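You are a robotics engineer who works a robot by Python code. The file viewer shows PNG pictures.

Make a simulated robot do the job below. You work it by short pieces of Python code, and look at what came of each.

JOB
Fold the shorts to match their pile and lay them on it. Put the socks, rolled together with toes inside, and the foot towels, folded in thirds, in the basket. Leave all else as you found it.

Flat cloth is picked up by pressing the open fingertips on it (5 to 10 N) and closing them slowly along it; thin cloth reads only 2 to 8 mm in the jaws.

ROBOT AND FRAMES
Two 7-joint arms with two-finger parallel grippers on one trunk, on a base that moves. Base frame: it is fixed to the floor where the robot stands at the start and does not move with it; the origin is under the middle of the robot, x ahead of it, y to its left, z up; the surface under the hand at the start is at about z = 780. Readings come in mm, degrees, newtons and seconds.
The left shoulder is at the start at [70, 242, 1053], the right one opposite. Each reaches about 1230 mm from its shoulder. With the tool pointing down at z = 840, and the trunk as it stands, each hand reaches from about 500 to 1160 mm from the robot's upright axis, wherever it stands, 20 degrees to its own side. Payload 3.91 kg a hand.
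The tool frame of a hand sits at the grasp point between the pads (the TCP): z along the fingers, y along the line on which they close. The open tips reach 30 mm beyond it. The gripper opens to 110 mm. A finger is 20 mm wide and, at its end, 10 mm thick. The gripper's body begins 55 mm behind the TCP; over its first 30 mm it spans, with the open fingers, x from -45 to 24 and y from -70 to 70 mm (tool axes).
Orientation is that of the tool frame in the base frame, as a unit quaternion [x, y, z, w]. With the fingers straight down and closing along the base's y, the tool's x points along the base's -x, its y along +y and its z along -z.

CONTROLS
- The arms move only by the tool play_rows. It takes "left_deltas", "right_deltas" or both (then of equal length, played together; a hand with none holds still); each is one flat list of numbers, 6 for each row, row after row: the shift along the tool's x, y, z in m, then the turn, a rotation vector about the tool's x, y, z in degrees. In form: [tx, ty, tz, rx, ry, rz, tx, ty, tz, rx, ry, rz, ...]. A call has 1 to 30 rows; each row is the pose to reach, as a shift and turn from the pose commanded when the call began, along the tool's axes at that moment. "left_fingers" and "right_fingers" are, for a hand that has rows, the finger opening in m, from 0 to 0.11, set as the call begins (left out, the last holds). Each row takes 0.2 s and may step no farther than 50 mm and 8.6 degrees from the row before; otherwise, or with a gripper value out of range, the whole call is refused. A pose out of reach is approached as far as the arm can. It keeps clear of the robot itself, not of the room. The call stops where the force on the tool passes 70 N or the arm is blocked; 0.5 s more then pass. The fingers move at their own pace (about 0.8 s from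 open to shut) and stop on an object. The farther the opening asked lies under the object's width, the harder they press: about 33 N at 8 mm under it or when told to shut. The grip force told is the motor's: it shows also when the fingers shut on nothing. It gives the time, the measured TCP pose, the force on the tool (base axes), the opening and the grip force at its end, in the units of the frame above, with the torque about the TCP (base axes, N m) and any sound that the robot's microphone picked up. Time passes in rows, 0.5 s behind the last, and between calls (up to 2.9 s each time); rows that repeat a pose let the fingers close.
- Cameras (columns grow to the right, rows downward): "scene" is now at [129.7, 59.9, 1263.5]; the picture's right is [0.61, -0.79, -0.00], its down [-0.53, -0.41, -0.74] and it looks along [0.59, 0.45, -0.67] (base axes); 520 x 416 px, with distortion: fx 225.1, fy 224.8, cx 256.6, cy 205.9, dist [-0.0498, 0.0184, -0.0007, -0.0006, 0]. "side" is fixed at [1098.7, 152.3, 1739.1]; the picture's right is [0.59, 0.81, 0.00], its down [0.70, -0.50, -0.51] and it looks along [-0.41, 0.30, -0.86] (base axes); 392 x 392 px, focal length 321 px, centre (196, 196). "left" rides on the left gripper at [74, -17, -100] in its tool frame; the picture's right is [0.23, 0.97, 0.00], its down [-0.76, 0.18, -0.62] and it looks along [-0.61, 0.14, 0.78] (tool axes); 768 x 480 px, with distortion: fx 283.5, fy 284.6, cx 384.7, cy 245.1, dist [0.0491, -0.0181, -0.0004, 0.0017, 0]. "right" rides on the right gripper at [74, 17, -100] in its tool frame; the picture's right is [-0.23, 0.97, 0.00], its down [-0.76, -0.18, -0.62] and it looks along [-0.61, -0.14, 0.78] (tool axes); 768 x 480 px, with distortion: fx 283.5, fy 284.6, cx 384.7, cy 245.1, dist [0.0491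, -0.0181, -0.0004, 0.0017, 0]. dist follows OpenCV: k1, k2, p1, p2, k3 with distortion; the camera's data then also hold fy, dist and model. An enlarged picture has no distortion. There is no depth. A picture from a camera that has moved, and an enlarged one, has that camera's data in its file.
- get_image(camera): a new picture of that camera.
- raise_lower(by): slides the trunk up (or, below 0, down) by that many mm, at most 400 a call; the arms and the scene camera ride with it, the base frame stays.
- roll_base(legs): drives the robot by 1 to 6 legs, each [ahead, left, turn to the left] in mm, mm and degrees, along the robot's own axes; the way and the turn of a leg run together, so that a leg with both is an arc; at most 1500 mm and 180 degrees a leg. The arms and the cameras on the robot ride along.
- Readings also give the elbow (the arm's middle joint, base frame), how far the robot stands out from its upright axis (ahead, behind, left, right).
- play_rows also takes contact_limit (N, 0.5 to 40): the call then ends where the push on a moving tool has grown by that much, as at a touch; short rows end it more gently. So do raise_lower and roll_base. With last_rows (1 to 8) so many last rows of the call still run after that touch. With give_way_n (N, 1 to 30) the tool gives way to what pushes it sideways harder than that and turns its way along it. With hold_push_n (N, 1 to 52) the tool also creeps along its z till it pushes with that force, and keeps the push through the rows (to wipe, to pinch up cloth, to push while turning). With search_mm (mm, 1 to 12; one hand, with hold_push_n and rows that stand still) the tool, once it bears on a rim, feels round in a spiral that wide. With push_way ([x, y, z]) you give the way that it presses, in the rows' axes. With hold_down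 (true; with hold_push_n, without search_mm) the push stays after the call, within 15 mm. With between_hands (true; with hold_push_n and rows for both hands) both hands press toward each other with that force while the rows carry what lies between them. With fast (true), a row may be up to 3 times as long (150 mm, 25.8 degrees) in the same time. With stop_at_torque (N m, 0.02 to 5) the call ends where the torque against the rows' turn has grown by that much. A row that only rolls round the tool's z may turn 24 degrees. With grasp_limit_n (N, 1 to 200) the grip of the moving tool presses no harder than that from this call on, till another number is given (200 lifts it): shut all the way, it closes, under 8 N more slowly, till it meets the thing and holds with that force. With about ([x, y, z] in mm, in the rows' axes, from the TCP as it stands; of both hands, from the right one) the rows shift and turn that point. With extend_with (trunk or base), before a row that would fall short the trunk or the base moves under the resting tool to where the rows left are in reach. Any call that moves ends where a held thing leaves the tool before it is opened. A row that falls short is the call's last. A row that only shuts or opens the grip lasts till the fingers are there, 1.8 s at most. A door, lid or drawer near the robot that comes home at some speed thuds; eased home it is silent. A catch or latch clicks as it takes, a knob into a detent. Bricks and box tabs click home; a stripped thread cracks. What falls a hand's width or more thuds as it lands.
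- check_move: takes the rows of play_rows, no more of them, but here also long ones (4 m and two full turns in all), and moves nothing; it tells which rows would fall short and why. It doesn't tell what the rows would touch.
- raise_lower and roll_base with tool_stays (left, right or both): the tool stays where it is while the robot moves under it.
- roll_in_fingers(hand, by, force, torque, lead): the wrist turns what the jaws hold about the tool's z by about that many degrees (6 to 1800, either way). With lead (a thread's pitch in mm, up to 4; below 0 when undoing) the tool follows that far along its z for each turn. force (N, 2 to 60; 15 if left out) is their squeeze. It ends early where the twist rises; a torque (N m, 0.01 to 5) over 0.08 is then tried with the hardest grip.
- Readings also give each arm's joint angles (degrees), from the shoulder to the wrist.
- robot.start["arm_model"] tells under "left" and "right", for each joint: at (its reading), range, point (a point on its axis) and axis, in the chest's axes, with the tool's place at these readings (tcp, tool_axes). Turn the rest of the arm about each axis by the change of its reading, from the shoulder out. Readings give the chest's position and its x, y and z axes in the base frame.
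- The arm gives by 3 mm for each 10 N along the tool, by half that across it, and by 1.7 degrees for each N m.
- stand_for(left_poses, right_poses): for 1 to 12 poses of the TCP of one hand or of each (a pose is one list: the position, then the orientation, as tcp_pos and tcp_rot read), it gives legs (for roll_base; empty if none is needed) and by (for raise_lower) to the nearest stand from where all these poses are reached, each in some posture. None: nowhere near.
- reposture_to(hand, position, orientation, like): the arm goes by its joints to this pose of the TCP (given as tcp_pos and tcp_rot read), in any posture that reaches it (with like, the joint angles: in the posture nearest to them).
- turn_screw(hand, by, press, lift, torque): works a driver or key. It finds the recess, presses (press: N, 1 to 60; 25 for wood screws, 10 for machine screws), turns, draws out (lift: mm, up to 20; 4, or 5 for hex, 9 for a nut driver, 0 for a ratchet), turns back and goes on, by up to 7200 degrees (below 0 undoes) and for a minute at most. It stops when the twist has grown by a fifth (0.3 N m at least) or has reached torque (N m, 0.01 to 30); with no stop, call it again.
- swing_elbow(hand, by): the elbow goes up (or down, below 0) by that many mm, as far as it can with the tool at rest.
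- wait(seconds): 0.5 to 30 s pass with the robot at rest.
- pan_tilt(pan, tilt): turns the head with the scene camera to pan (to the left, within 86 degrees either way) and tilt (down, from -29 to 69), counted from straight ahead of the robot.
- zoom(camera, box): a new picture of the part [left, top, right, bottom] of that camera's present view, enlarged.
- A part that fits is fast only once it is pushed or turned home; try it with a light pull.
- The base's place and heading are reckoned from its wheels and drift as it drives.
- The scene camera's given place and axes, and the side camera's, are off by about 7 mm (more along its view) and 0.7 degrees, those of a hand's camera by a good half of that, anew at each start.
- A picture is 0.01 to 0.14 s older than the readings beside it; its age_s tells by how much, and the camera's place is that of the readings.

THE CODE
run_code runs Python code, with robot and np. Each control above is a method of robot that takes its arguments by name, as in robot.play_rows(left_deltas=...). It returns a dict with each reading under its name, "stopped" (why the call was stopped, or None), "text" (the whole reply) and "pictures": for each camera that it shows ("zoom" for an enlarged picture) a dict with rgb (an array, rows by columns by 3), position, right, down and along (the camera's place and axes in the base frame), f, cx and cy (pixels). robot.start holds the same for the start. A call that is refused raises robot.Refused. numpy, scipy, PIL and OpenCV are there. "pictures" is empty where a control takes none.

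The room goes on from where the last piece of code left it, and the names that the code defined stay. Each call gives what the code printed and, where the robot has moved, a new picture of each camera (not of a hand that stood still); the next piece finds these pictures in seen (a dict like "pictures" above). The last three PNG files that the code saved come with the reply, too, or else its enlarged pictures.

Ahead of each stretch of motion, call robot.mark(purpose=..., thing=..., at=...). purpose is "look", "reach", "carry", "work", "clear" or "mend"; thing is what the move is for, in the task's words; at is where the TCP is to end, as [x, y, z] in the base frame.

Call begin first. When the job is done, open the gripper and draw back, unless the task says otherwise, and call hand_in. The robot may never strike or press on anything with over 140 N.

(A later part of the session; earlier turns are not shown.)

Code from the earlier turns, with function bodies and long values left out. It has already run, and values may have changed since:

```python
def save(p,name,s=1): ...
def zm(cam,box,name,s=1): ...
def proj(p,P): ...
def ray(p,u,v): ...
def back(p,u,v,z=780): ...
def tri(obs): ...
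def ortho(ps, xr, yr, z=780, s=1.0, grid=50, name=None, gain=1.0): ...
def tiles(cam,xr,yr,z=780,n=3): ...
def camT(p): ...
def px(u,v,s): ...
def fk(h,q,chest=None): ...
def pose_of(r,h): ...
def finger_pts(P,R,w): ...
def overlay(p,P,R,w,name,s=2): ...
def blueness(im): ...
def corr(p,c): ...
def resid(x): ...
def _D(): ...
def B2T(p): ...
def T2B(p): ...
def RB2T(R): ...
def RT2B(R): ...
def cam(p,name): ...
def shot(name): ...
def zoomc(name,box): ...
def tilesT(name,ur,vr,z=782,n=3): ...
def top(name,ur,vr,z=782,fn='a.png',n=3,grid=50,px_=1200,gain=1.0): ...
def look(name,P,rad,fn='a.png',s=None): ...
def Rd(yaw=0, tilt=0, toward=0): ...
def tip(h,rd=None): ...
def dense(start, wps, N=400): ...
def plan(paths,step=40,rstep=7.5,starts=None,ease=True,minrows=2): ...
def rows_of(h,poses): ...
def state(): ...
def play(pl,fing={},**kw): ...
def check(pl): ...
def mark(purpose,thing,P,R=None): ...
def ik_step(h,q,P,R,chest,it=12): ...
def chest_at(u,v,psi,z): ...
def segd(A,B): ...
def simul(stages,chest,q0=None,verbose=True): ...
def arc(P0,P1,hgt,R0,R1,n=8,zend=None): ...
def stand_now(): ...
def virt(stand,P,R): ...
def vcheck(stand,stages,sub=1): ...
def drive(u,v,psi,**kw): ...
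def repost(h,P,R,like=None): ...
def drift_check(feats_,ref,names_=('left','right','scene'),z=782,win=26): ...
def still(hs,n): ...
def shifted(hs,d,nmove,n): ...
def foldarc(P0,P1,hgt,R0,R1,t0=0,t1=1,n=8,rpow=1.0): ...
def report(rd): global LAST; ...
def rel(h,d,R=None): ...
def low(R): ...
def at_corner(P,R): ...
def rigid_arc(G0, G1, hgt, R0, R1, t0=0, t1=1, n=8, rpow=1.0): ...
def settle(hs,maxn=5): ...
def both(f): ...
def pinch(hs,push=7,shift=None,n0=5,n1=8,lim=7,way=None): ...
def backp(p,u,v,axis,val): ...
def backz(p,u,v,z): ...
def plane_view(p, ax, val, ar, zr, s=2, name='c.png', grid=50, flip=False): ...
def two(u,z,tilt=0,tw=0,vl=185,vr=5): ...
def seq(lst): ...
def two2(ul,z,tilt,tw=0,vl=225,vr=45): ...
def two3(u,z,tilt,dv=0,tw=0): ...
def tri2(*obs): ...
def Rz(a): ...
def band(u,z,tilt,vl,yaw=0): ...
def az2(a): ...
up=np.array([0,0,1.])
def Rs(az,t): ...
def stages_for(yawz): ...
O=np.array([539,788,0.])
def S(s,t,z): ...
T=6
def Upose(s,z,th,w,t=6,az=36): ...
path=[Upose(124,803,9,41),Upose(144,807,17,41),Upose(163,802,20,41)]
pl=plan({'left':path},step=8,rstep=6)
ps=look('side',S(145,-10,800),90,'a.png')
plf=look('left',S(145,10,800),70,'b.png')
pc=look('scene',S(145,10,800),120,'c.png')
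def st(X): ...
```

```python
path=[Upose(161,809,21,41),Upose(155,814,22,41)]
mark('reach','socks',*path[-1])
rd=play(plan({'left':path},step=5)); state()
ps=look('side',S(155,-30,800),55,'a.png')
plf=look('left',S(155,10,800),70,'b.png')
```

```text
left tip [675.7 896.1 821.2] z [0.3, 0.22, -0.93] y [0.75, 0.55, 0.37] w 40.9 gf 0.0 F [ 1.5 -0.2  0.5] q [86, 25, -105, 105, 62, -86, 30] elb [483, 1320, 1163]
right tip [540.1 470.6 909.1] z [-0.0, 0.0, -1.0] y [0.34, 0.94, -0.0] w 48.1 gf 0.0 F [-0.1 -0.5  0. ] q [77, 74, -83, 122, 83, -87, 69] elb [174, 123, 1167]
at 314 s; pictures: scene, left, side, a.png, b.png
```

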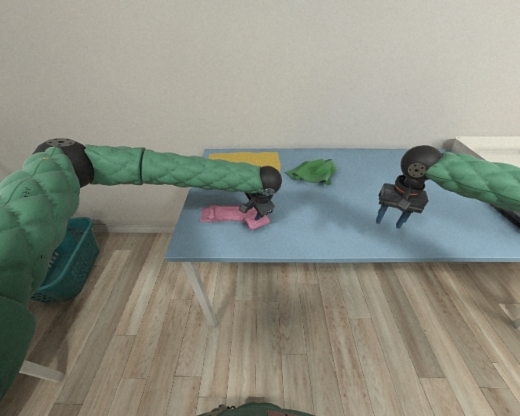

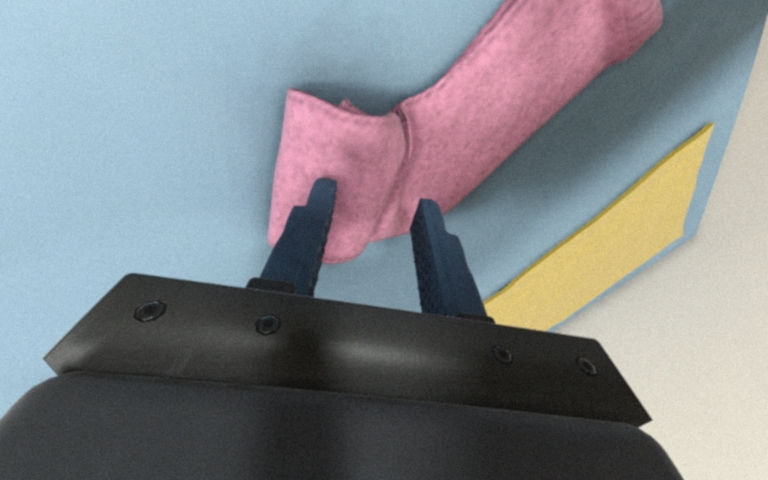

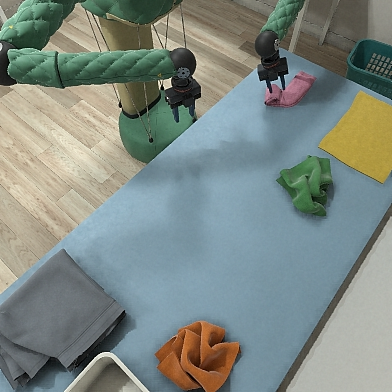

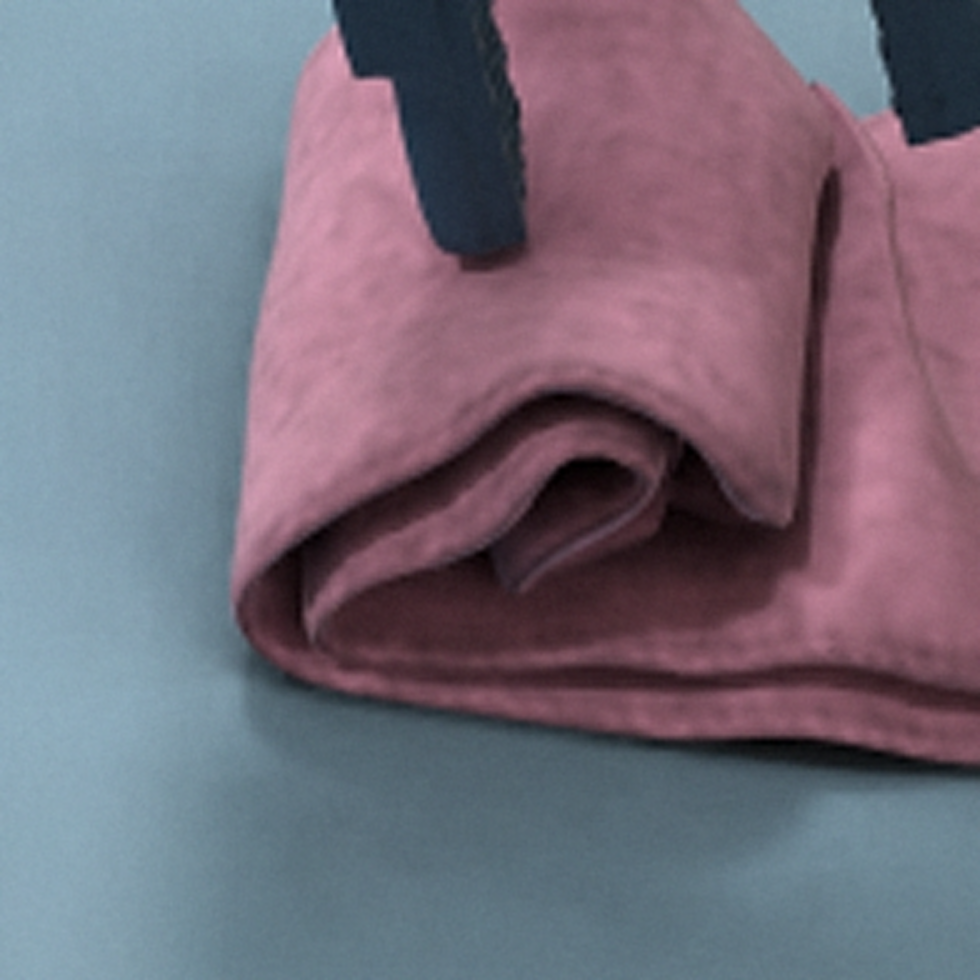

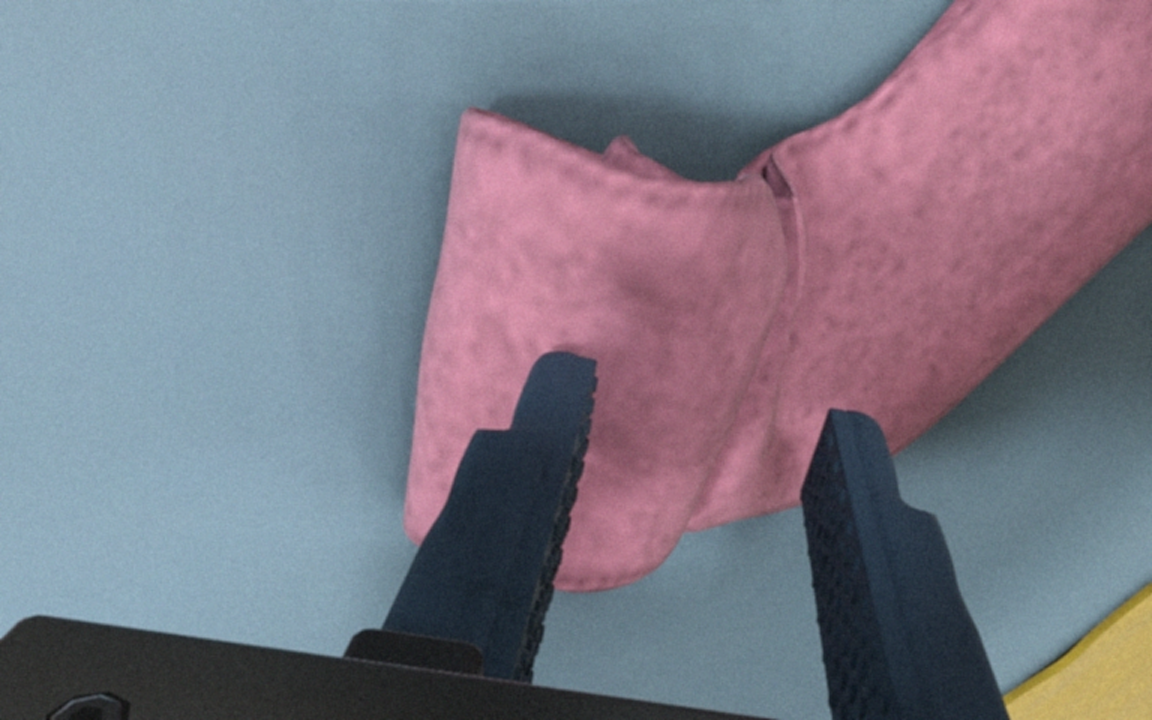

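```python
T=3
path=[Upose(143,822,20,62,T),Upose(124,812,19,62,T),Upose(123,787,17,62,T)]
mark('reach','socks',*path[-1])
rd=play(plan({'left':path},step=16),{'left':62}); state()
look('side',S(155,-20,800),80,'a.png')
P,R=tip('left'); tgt=S(156,T,806)
mark('work','socks',tgt,R)
f=[0,0,0.05,0.12,0.2,0.3,0.4,0.5,0.6,0.7,0.8,0.9,1,1,1,1]
rd=play({'left':[(P+(tgt-P)*k,R) for k in f]},{'left':0},grasp_limit_n=7); state()
look('side',S(155,-20,805),80,'b.png')
look('left',S(155,10,805),70,'c.png')
```

```text
left tip [660.2 879.7 796.6] z [0.24, 0.17, -0.96] y [0.77, 0.56, 0.29] w 61.9 gf 0.1 F [ 1.2 -0.3  0.4] q [84, 24, -104, 104, 65, -83, 30] elb [484, 1314, 1145]
right tip [540.1 470.6 909.2] z [-0.0, 0.0, -1.0] y [0.34, 0.94, -0.0] w 48.1 gf 0.0 F [-0.  -0.5 -0.2] q [77, 74, -83, 122, 84, -87, 69] elb [174, 123, 1166]
left tip [664.1 882.3 805.9] z [0.24, 0.17, -0.96] y [0.77, 0.56, 0.29] w 10.3 gf 6.7 F [0.8 0.1 0. ] q [85, 25, -103, 104, 66, -84, 29] elb [483, 1317, 1149]
right tip [540.1 470.6 909.2] z [-0.0, 0.0, -1.0] y [0.34, 0.94, -0.0] w 48.1 gf 0.2 F [ 0.1 -0.5 -0.2] q [77, 74, -83, 122, 84, -87, 69] elb [174, 123, 1166]
at 322 s; pictures: scene, left, side, a.png, b.png, c.png
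```

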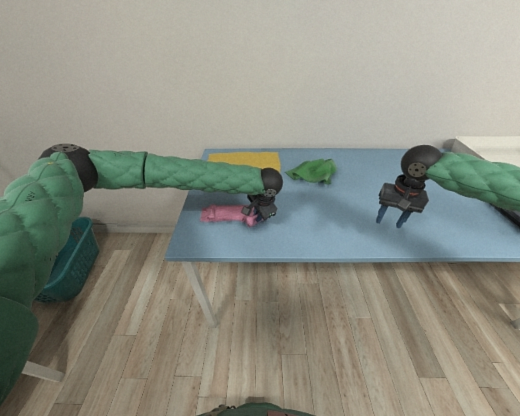

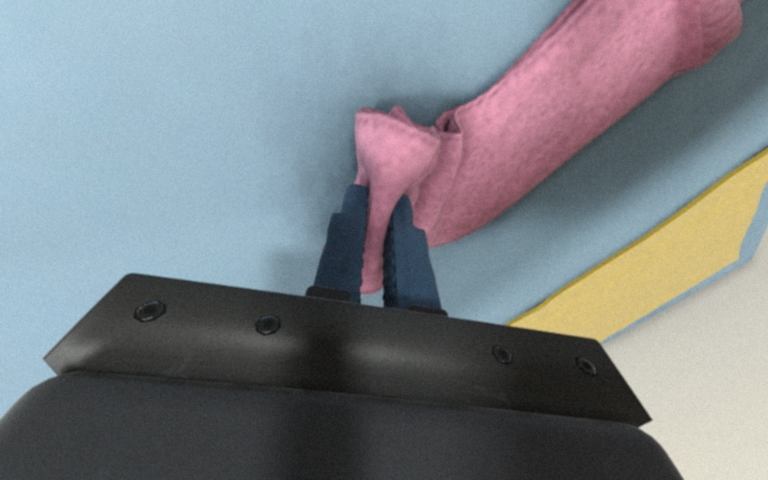

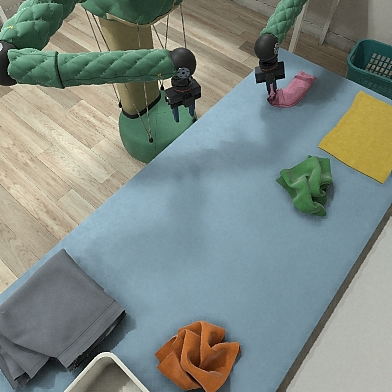

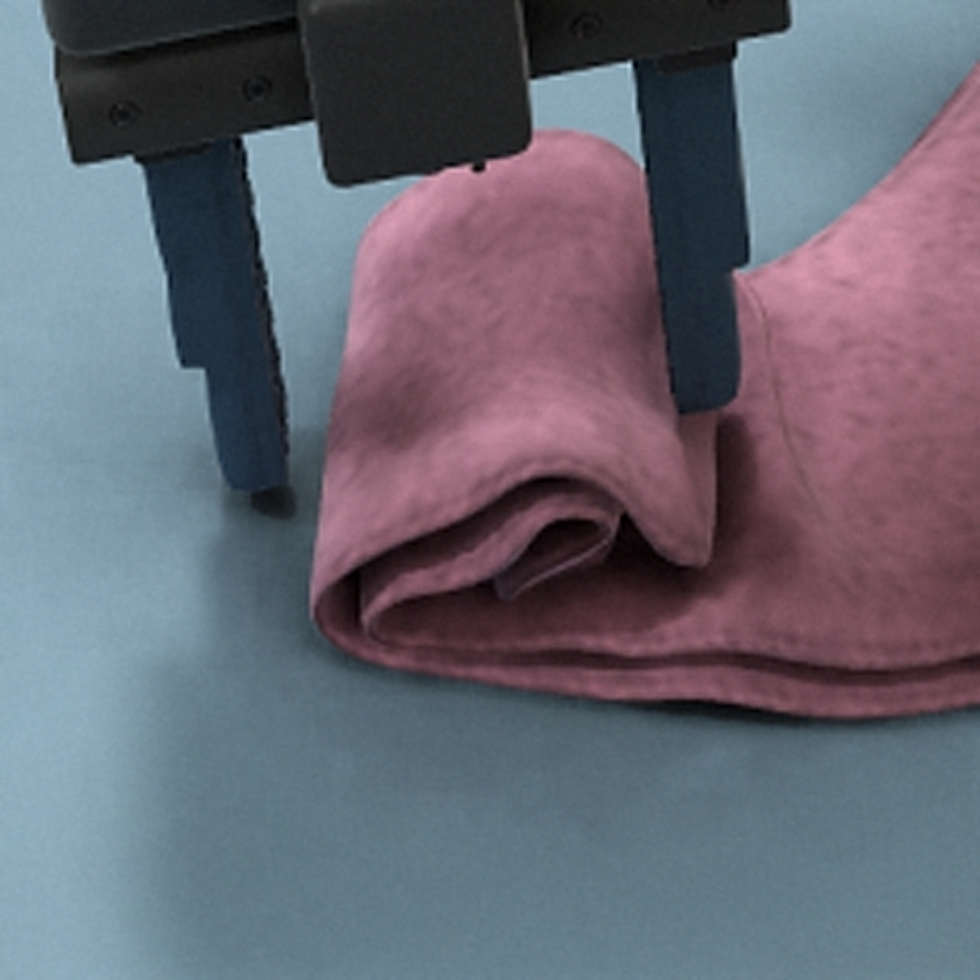

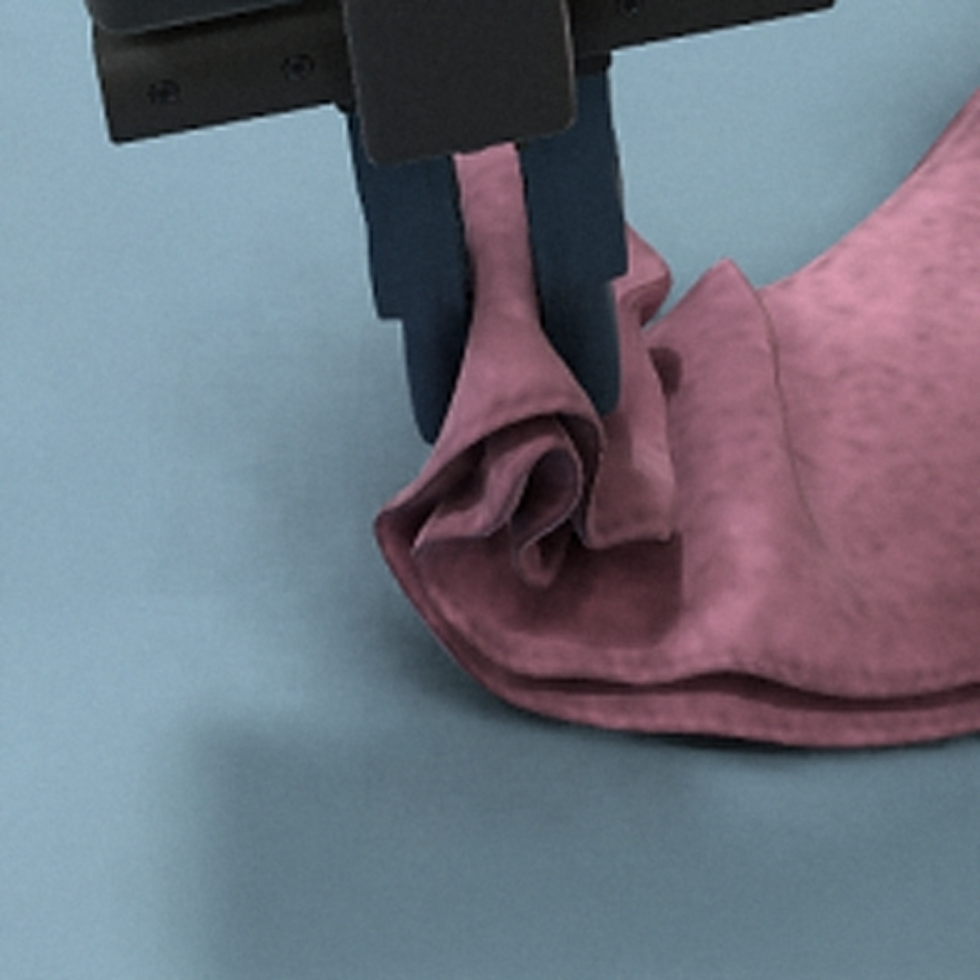

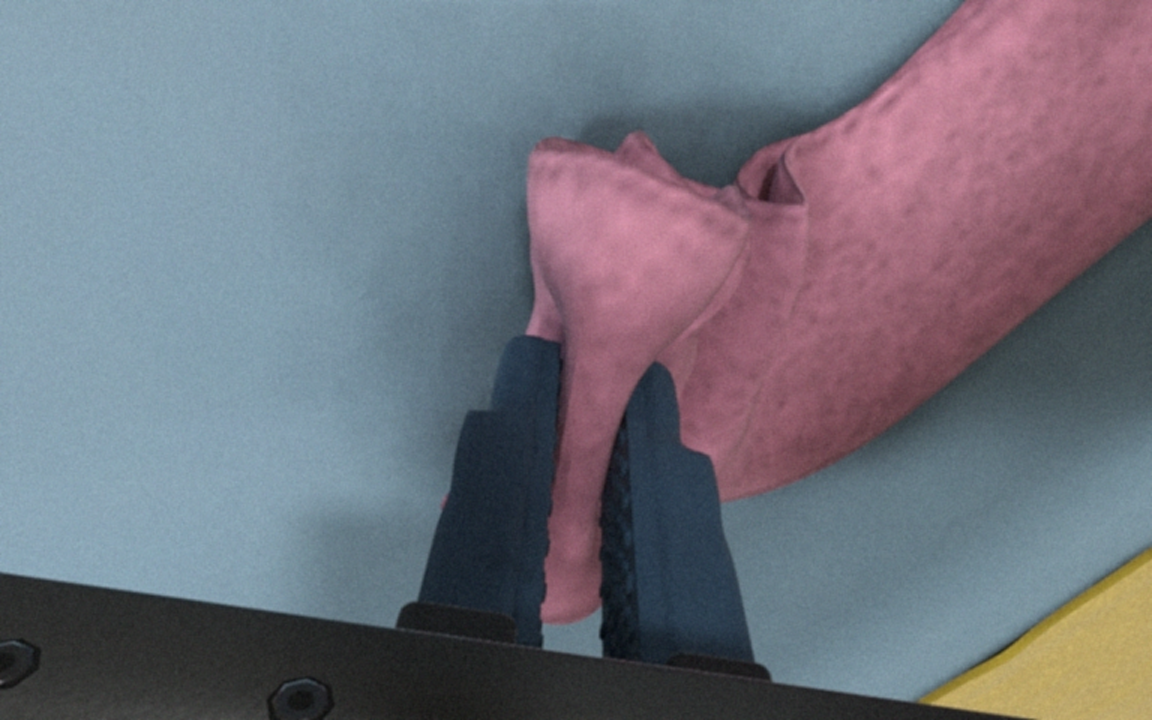

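```python
path=[(S(163,3,818),Rs(38,-8)),(S(184,4,821),Rs(44,-35)),(S(211,8,807),Rs(52,-55))]
pl=plan({'left':path},step=12,rstep=7.5); print(len(pl['left']))
mark('work','socks',*path[-1])
rd=play(pl); state()
ps=look('side',S(205,-10,805),80,'a.png')
plf=look('left',S(205,15,805),70,'b.png')
pc=look('scene',S(205,15,800),120,'c.png')
```

```text
12
left tip [704.8 918.5 807.3] z [-0.51, -0.64, -0.57] y [0.35, 0.45, -0.82] w 9.8 gf 5.0 F [-2.7  2.1 -0.8] q [66, 31, -78, 76, 126, -82, -3] elb [420, 1371, 1012]
right tip [540.  470.6 909.2] z [-0.0, 0.0, -1.0] y [0.34, 0.94, -0.0] w 48.1 gf 0.1 F [ 0.  -0.2 -0.2] q [77, 74, -83, 122, 84, -87, 69] elb [173, 123, 1167]
at 325 s; pictures: scene, left, side, a.png, b.png, c.png
```

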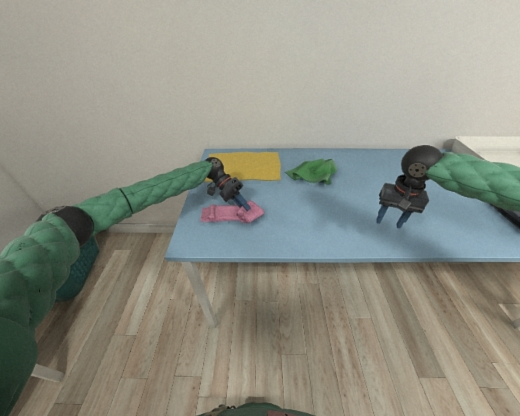

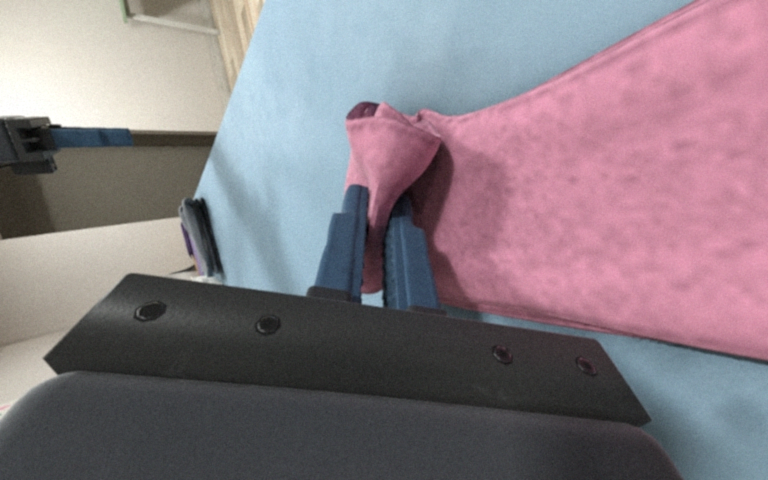

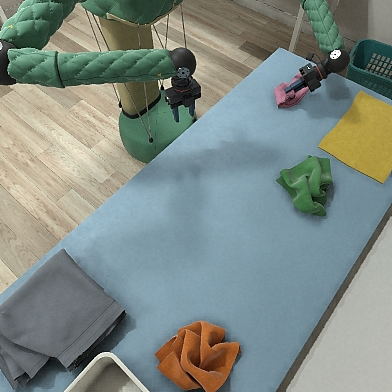

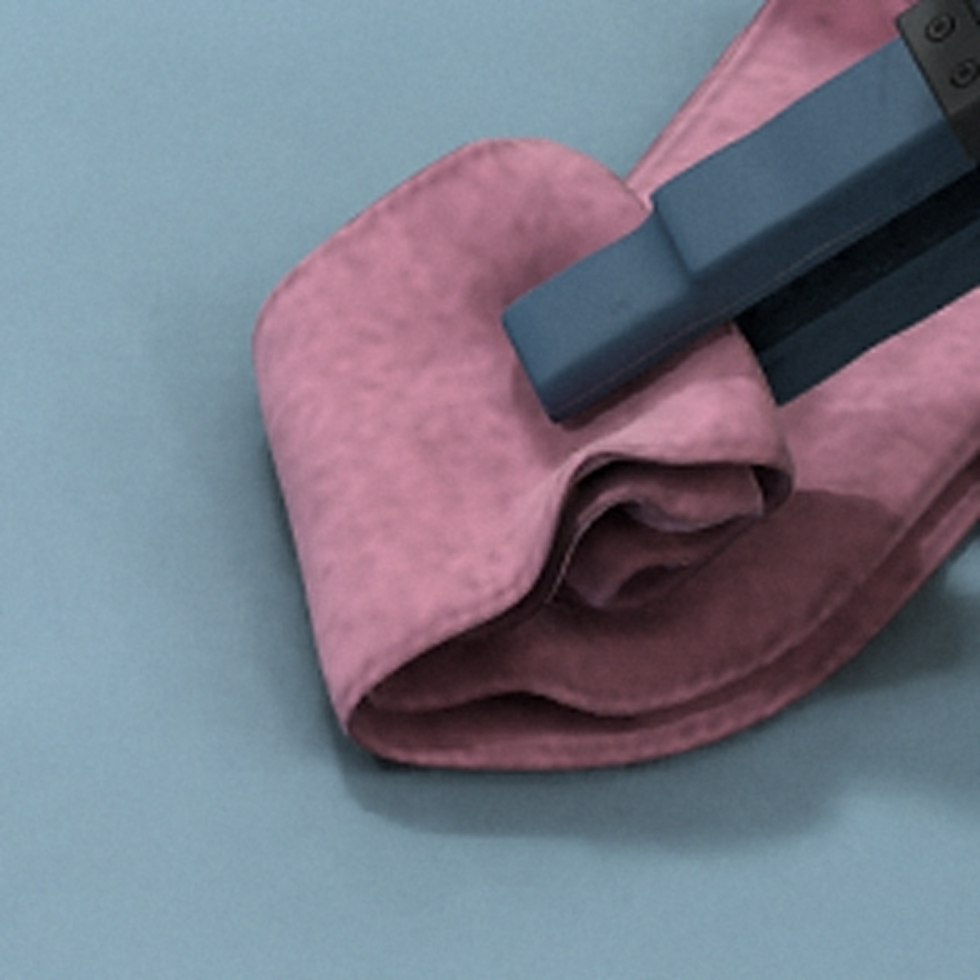

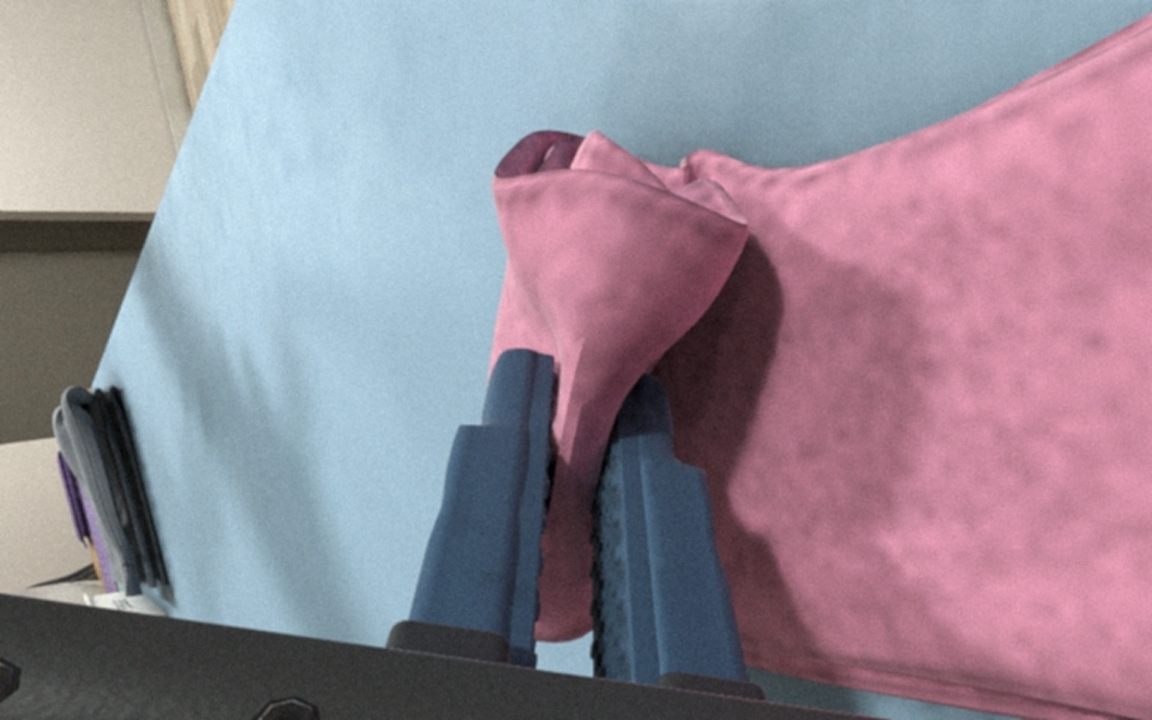

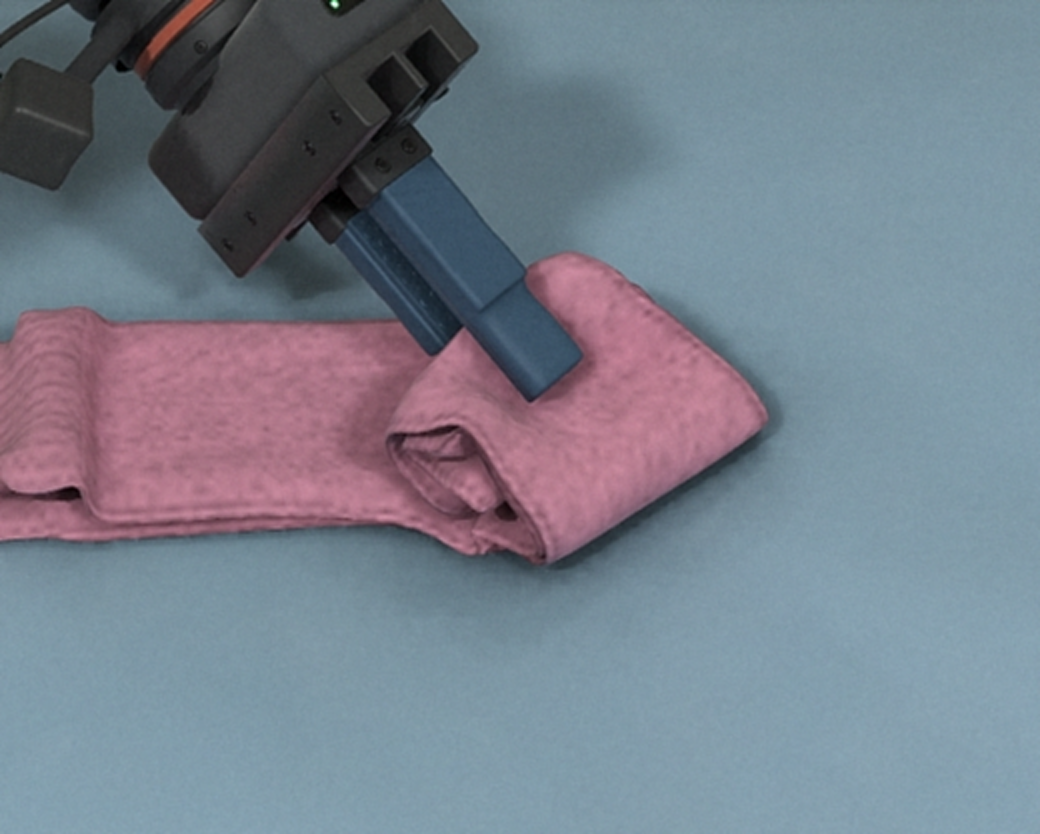

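```python
def L(C,az,d,z,th,t=0,daz=0):
    return (np.array([C[0],C[1],0])+d*az2(az)+t*az2(az+90)+z*up, Rs(az+daz,th))
def unhand(az,z0,wide,daz=0,w1=25,zt=None):
    C=tip('left')[0]
    mark('work','socks',*L(C,az,4,z0+9,4,0,daz))
    play({'left':[L(C,az,1,z0+0.5,-50),L(C,az,3,z0+0.5,-43),L(C,az,5,z0,-36),L(C,az,6,z0,-29)]},{'left':w1},grasp_limit_n=200)
    return play(plan({'left':[L(C,az,10,z0+1,-13,0,daz*0.3),L(C,az,4,zt or z0+9,4,0,daz)]},step=12,rstep=7.5,ease=False),{'left':wide})
rd=unhand(52,807,66,daz=6); state()
ps=look('side',S(205,-10,805),80,'a.png')
plf=look('left',S(205,15,805),70,'b.png')
pc=look('scene',S(205,15,800),120,'c.png')
```

```text
left tip [707.  921.7 815.8] z [0.04, 0.05, -1.0] y [0.53, 0.85, 0.07] w 66.0 gf 0.0 F [0.1 0.2 0.3] q [84, 29, -100, 96, 80, -80, 36] elb [468, 1350, 1149]
right tip [540.2 470.3 908.9] z [-0.0, 0.0, -1.0] y [0.34, 0.94, -0.0] w 48.1 gf 0.0 F [-0.  -0.2 -0.1] q [77, 74, -83, 122, 83, -87, 69] elb [174, 123, 1167]
at 328 s; pictures: scene, left, side, a.png, b.png, c.png
```

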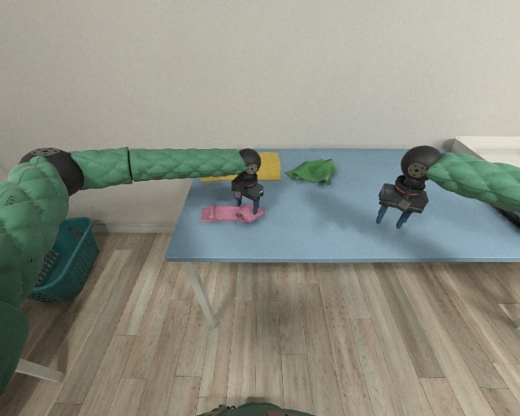

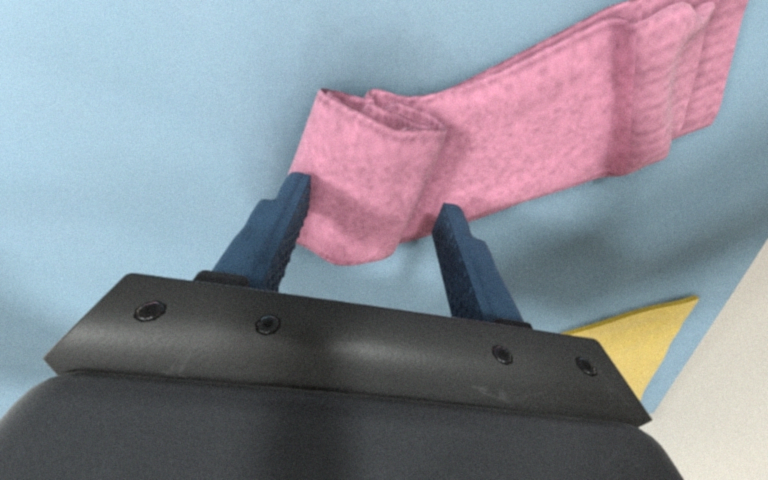

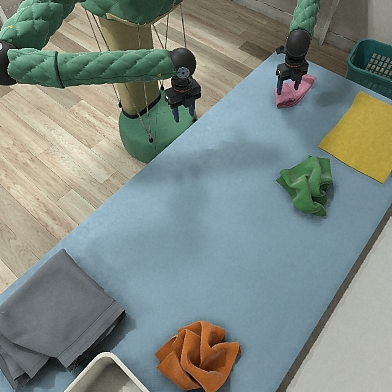

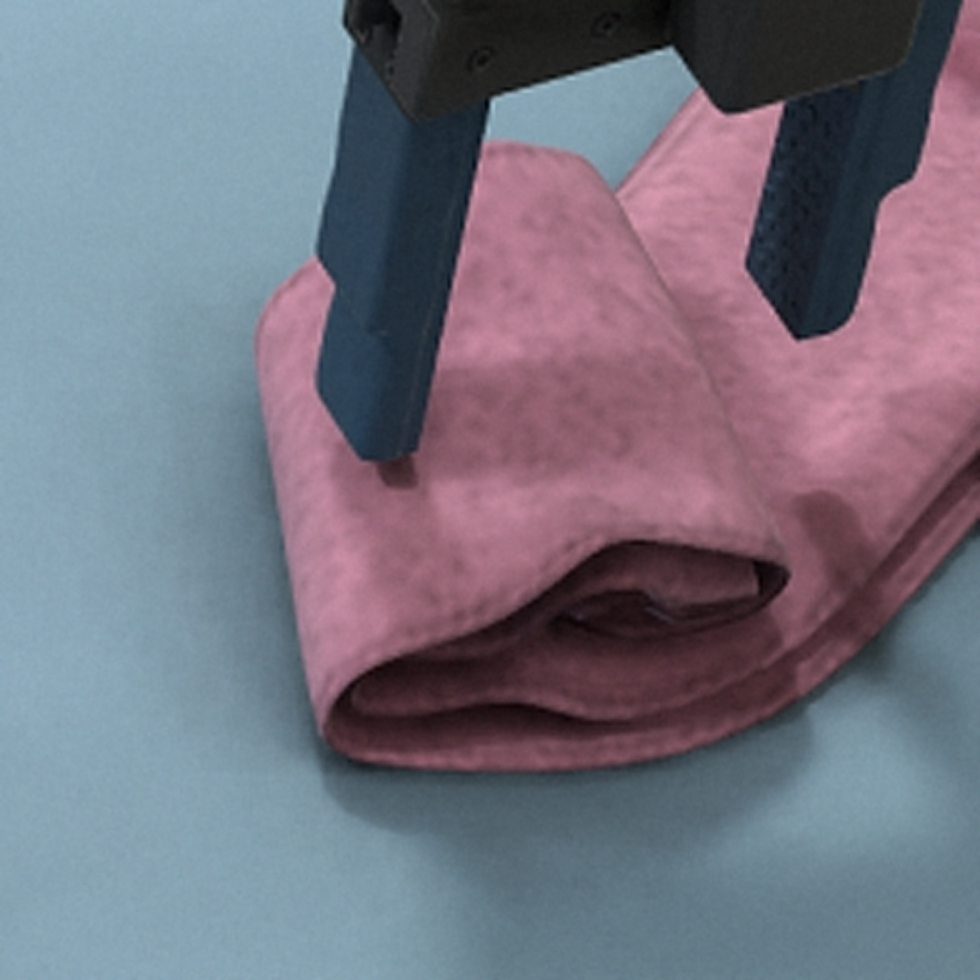

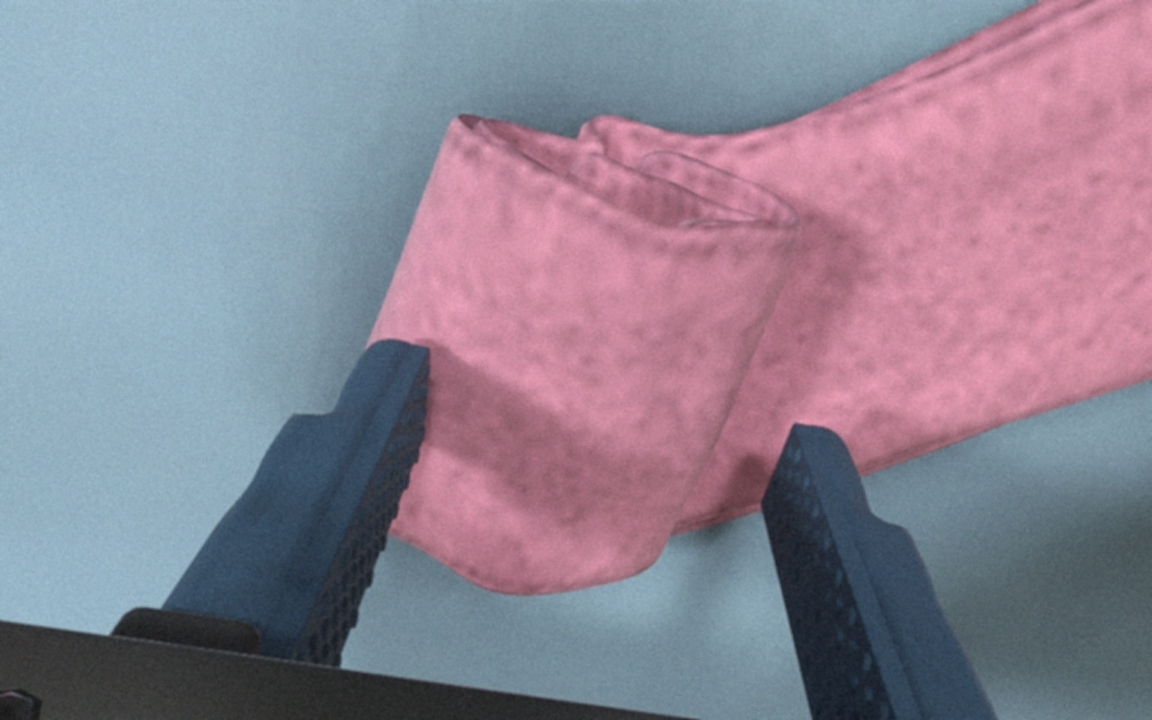

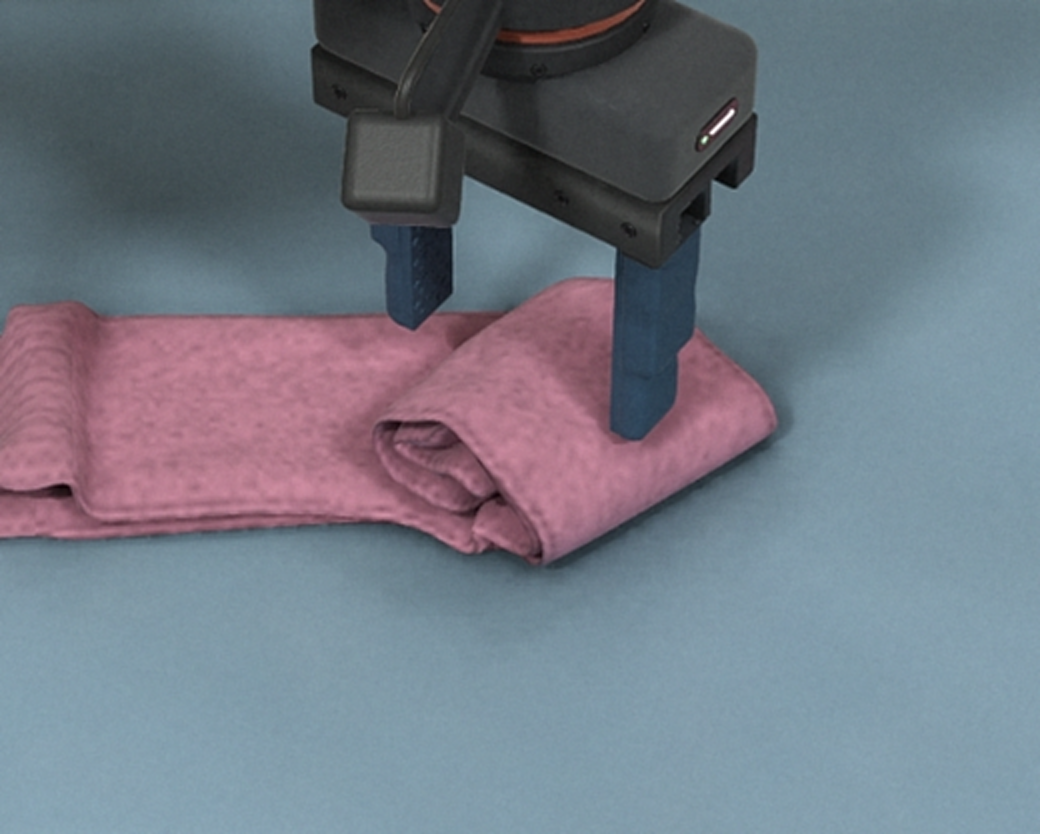

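```python
def uvz(X): return 'u %.0f v %.0f z %.0f'%tuple(X)
for nm,obs in dict(backIn=((plf,455,122),(pc,543,556)),frontIn=((plf,797,222),(pc,374,436)),backOut=((ps,324,735),(pc,776,415)),frontOut=((ps,789,575),(plf,650,570)),topOut=((ps,635,541),(plf,520,594)),topIn=((plf,680,228),(pc,440,420))).items():
    X,r=tri2(*obs); print(nm,uvz(X),r)
top('left',(620,800),(820,1140),z=790,fn='a.png',grid=20)
top('side',(620,800),(820,1140),z=790,fn='b.png',grid=20)
```

```text
backIn u 654 v 915 z 789 [0.5 0.5]
frontIn u 686 v 965 z 804 [0.8 0.8]
backOut u 711 v 850 z 789 [0.7 0.7]
frontOut u 755 v 916 z 803 [0.3 0.3]
topOut u 737 v 891 z 818 [0.2 0.2]
topIn u 674 v 945 z 822 [1.1 1.1]
a.png scale 3.75
b.png scale 3.75
at 328 s; pictures: a.png, b.png
```

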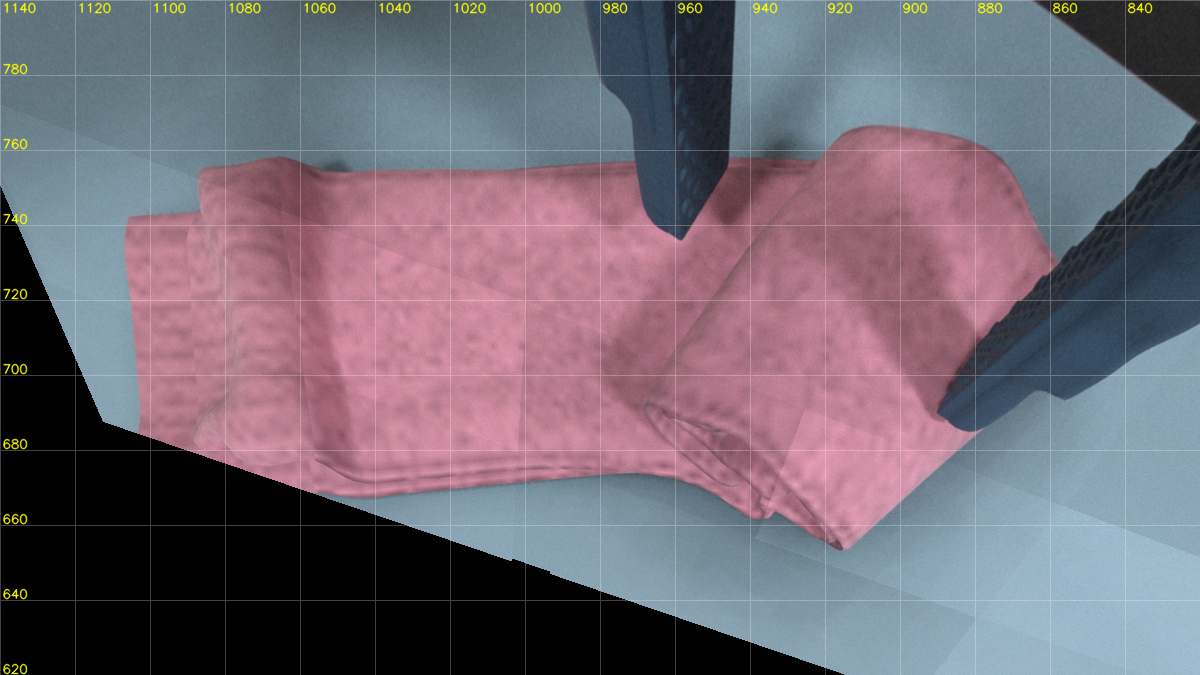

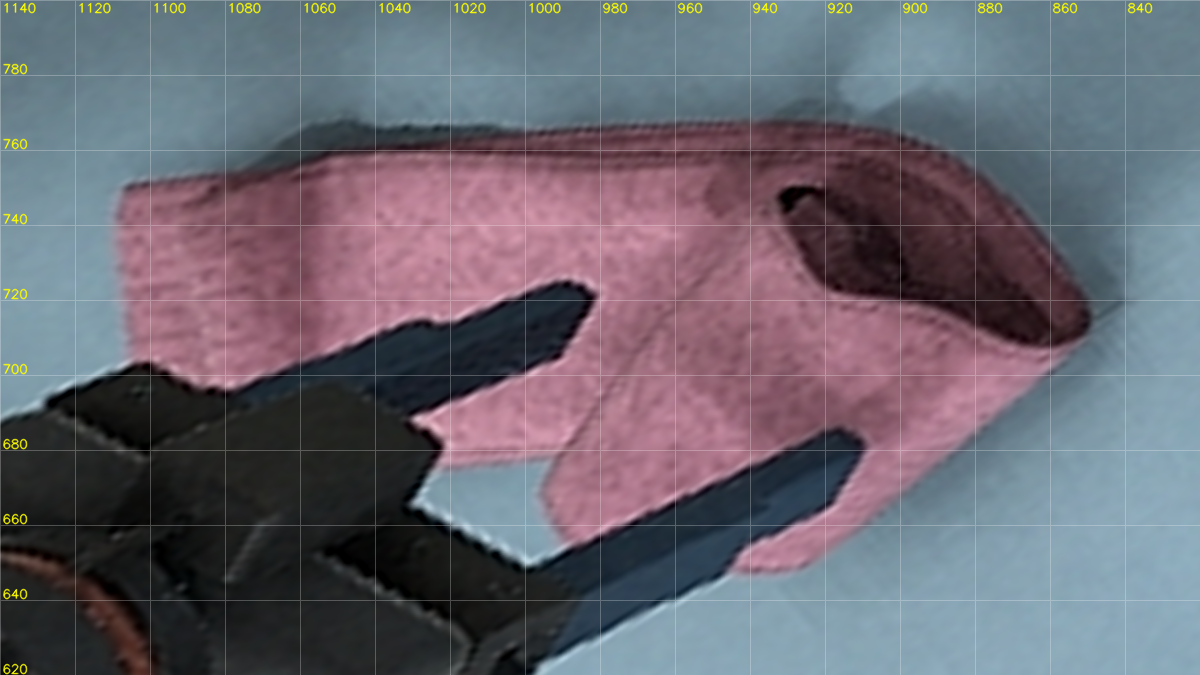

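```python
def stroke(C,az,half,C2,az2_,w=None,th=19,zc=808,zr=807,thr=-55,lift=14,pics=True):
    # C: middle of the roll, half: half its length along az
    w=w or 2*half-1; c,s=np.cos(np.radians(th)),np.sin(np.radians(th))
    d0=-half-3.5+w/2*c; z0=786.5+w/2*s
    path=[L(C,az,d0,z0+14,th-3),L(C,az,d0,z0,th)]
    mark('reach','socks',*path[-1])
    rd=play(plan({'left':path},step=14),{'left':w})
    if rd['stopped']: return rd
    P,R=tip('left'); tgt=L(C,az,-2,zc,th)[0]; n=int((w-14)/3.6)+1
    mark('work','socks',*L(C2,az2_,0,zr,thr))
    rd=play({'left':[(P+(tgt-P)*np.clip((i-1)/(n-2),0,1),R) for i in range(n+1)]},{'left':0},grasp_limit_n=7)
    print('grip',rd['left_gripper_width'],rd['left_gripper_force'])
    if pics: look('left',tgt,70,'a.png')
    A=np.array([*tgt[:2],0]); B=np.array([C2[0],C2[1],0.])
    path=[(A+(B-A)*0.14+(zc+lift*0.75)*up,Rs(az+(az2_-az)*0.2,-6)),(A+(B-A)*0.52+(zc+lift)*up,Rs(az+(az2_-az)*0.6,-34)),(B+zr*up,Rs(az2_,thr))]
    rd=play(plan({'left':path},step=12,rstep=7.5)); state(); return rd
rd=stroke((701.5,911.5),54,34.5,(716,960),83,zc=810,zr=809)
ps=look('side',(715,955,805),90,'b.png')
pc=look('scene',(715,955,800),120,'c.png')
```

```text
grip 13.8 7.9
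left tip [716.8 960.6 809.3] z [-0.1, -0.81, -0.58] y [0.07, 0.57, -0.82] w 13.3 gf 7.7 F [-2.   1.9 -1.2] q [61, 43, -75, 89, 120, -56, 18] elb [351, 1461, 1007]
right tip [540.3 470.5 909. ] z [-0.0, 0.0, -1.0] y [0.34, 0.94, -0.0] w 48.1 gf 0.0 F [ 0.  -0.3  0. ] q [77, 74, -83, 122, 84, -87, 69] elb [173, 123, 1167]
at 340 s; pictures: scene, left, side, a.png, b.png, c.png
```

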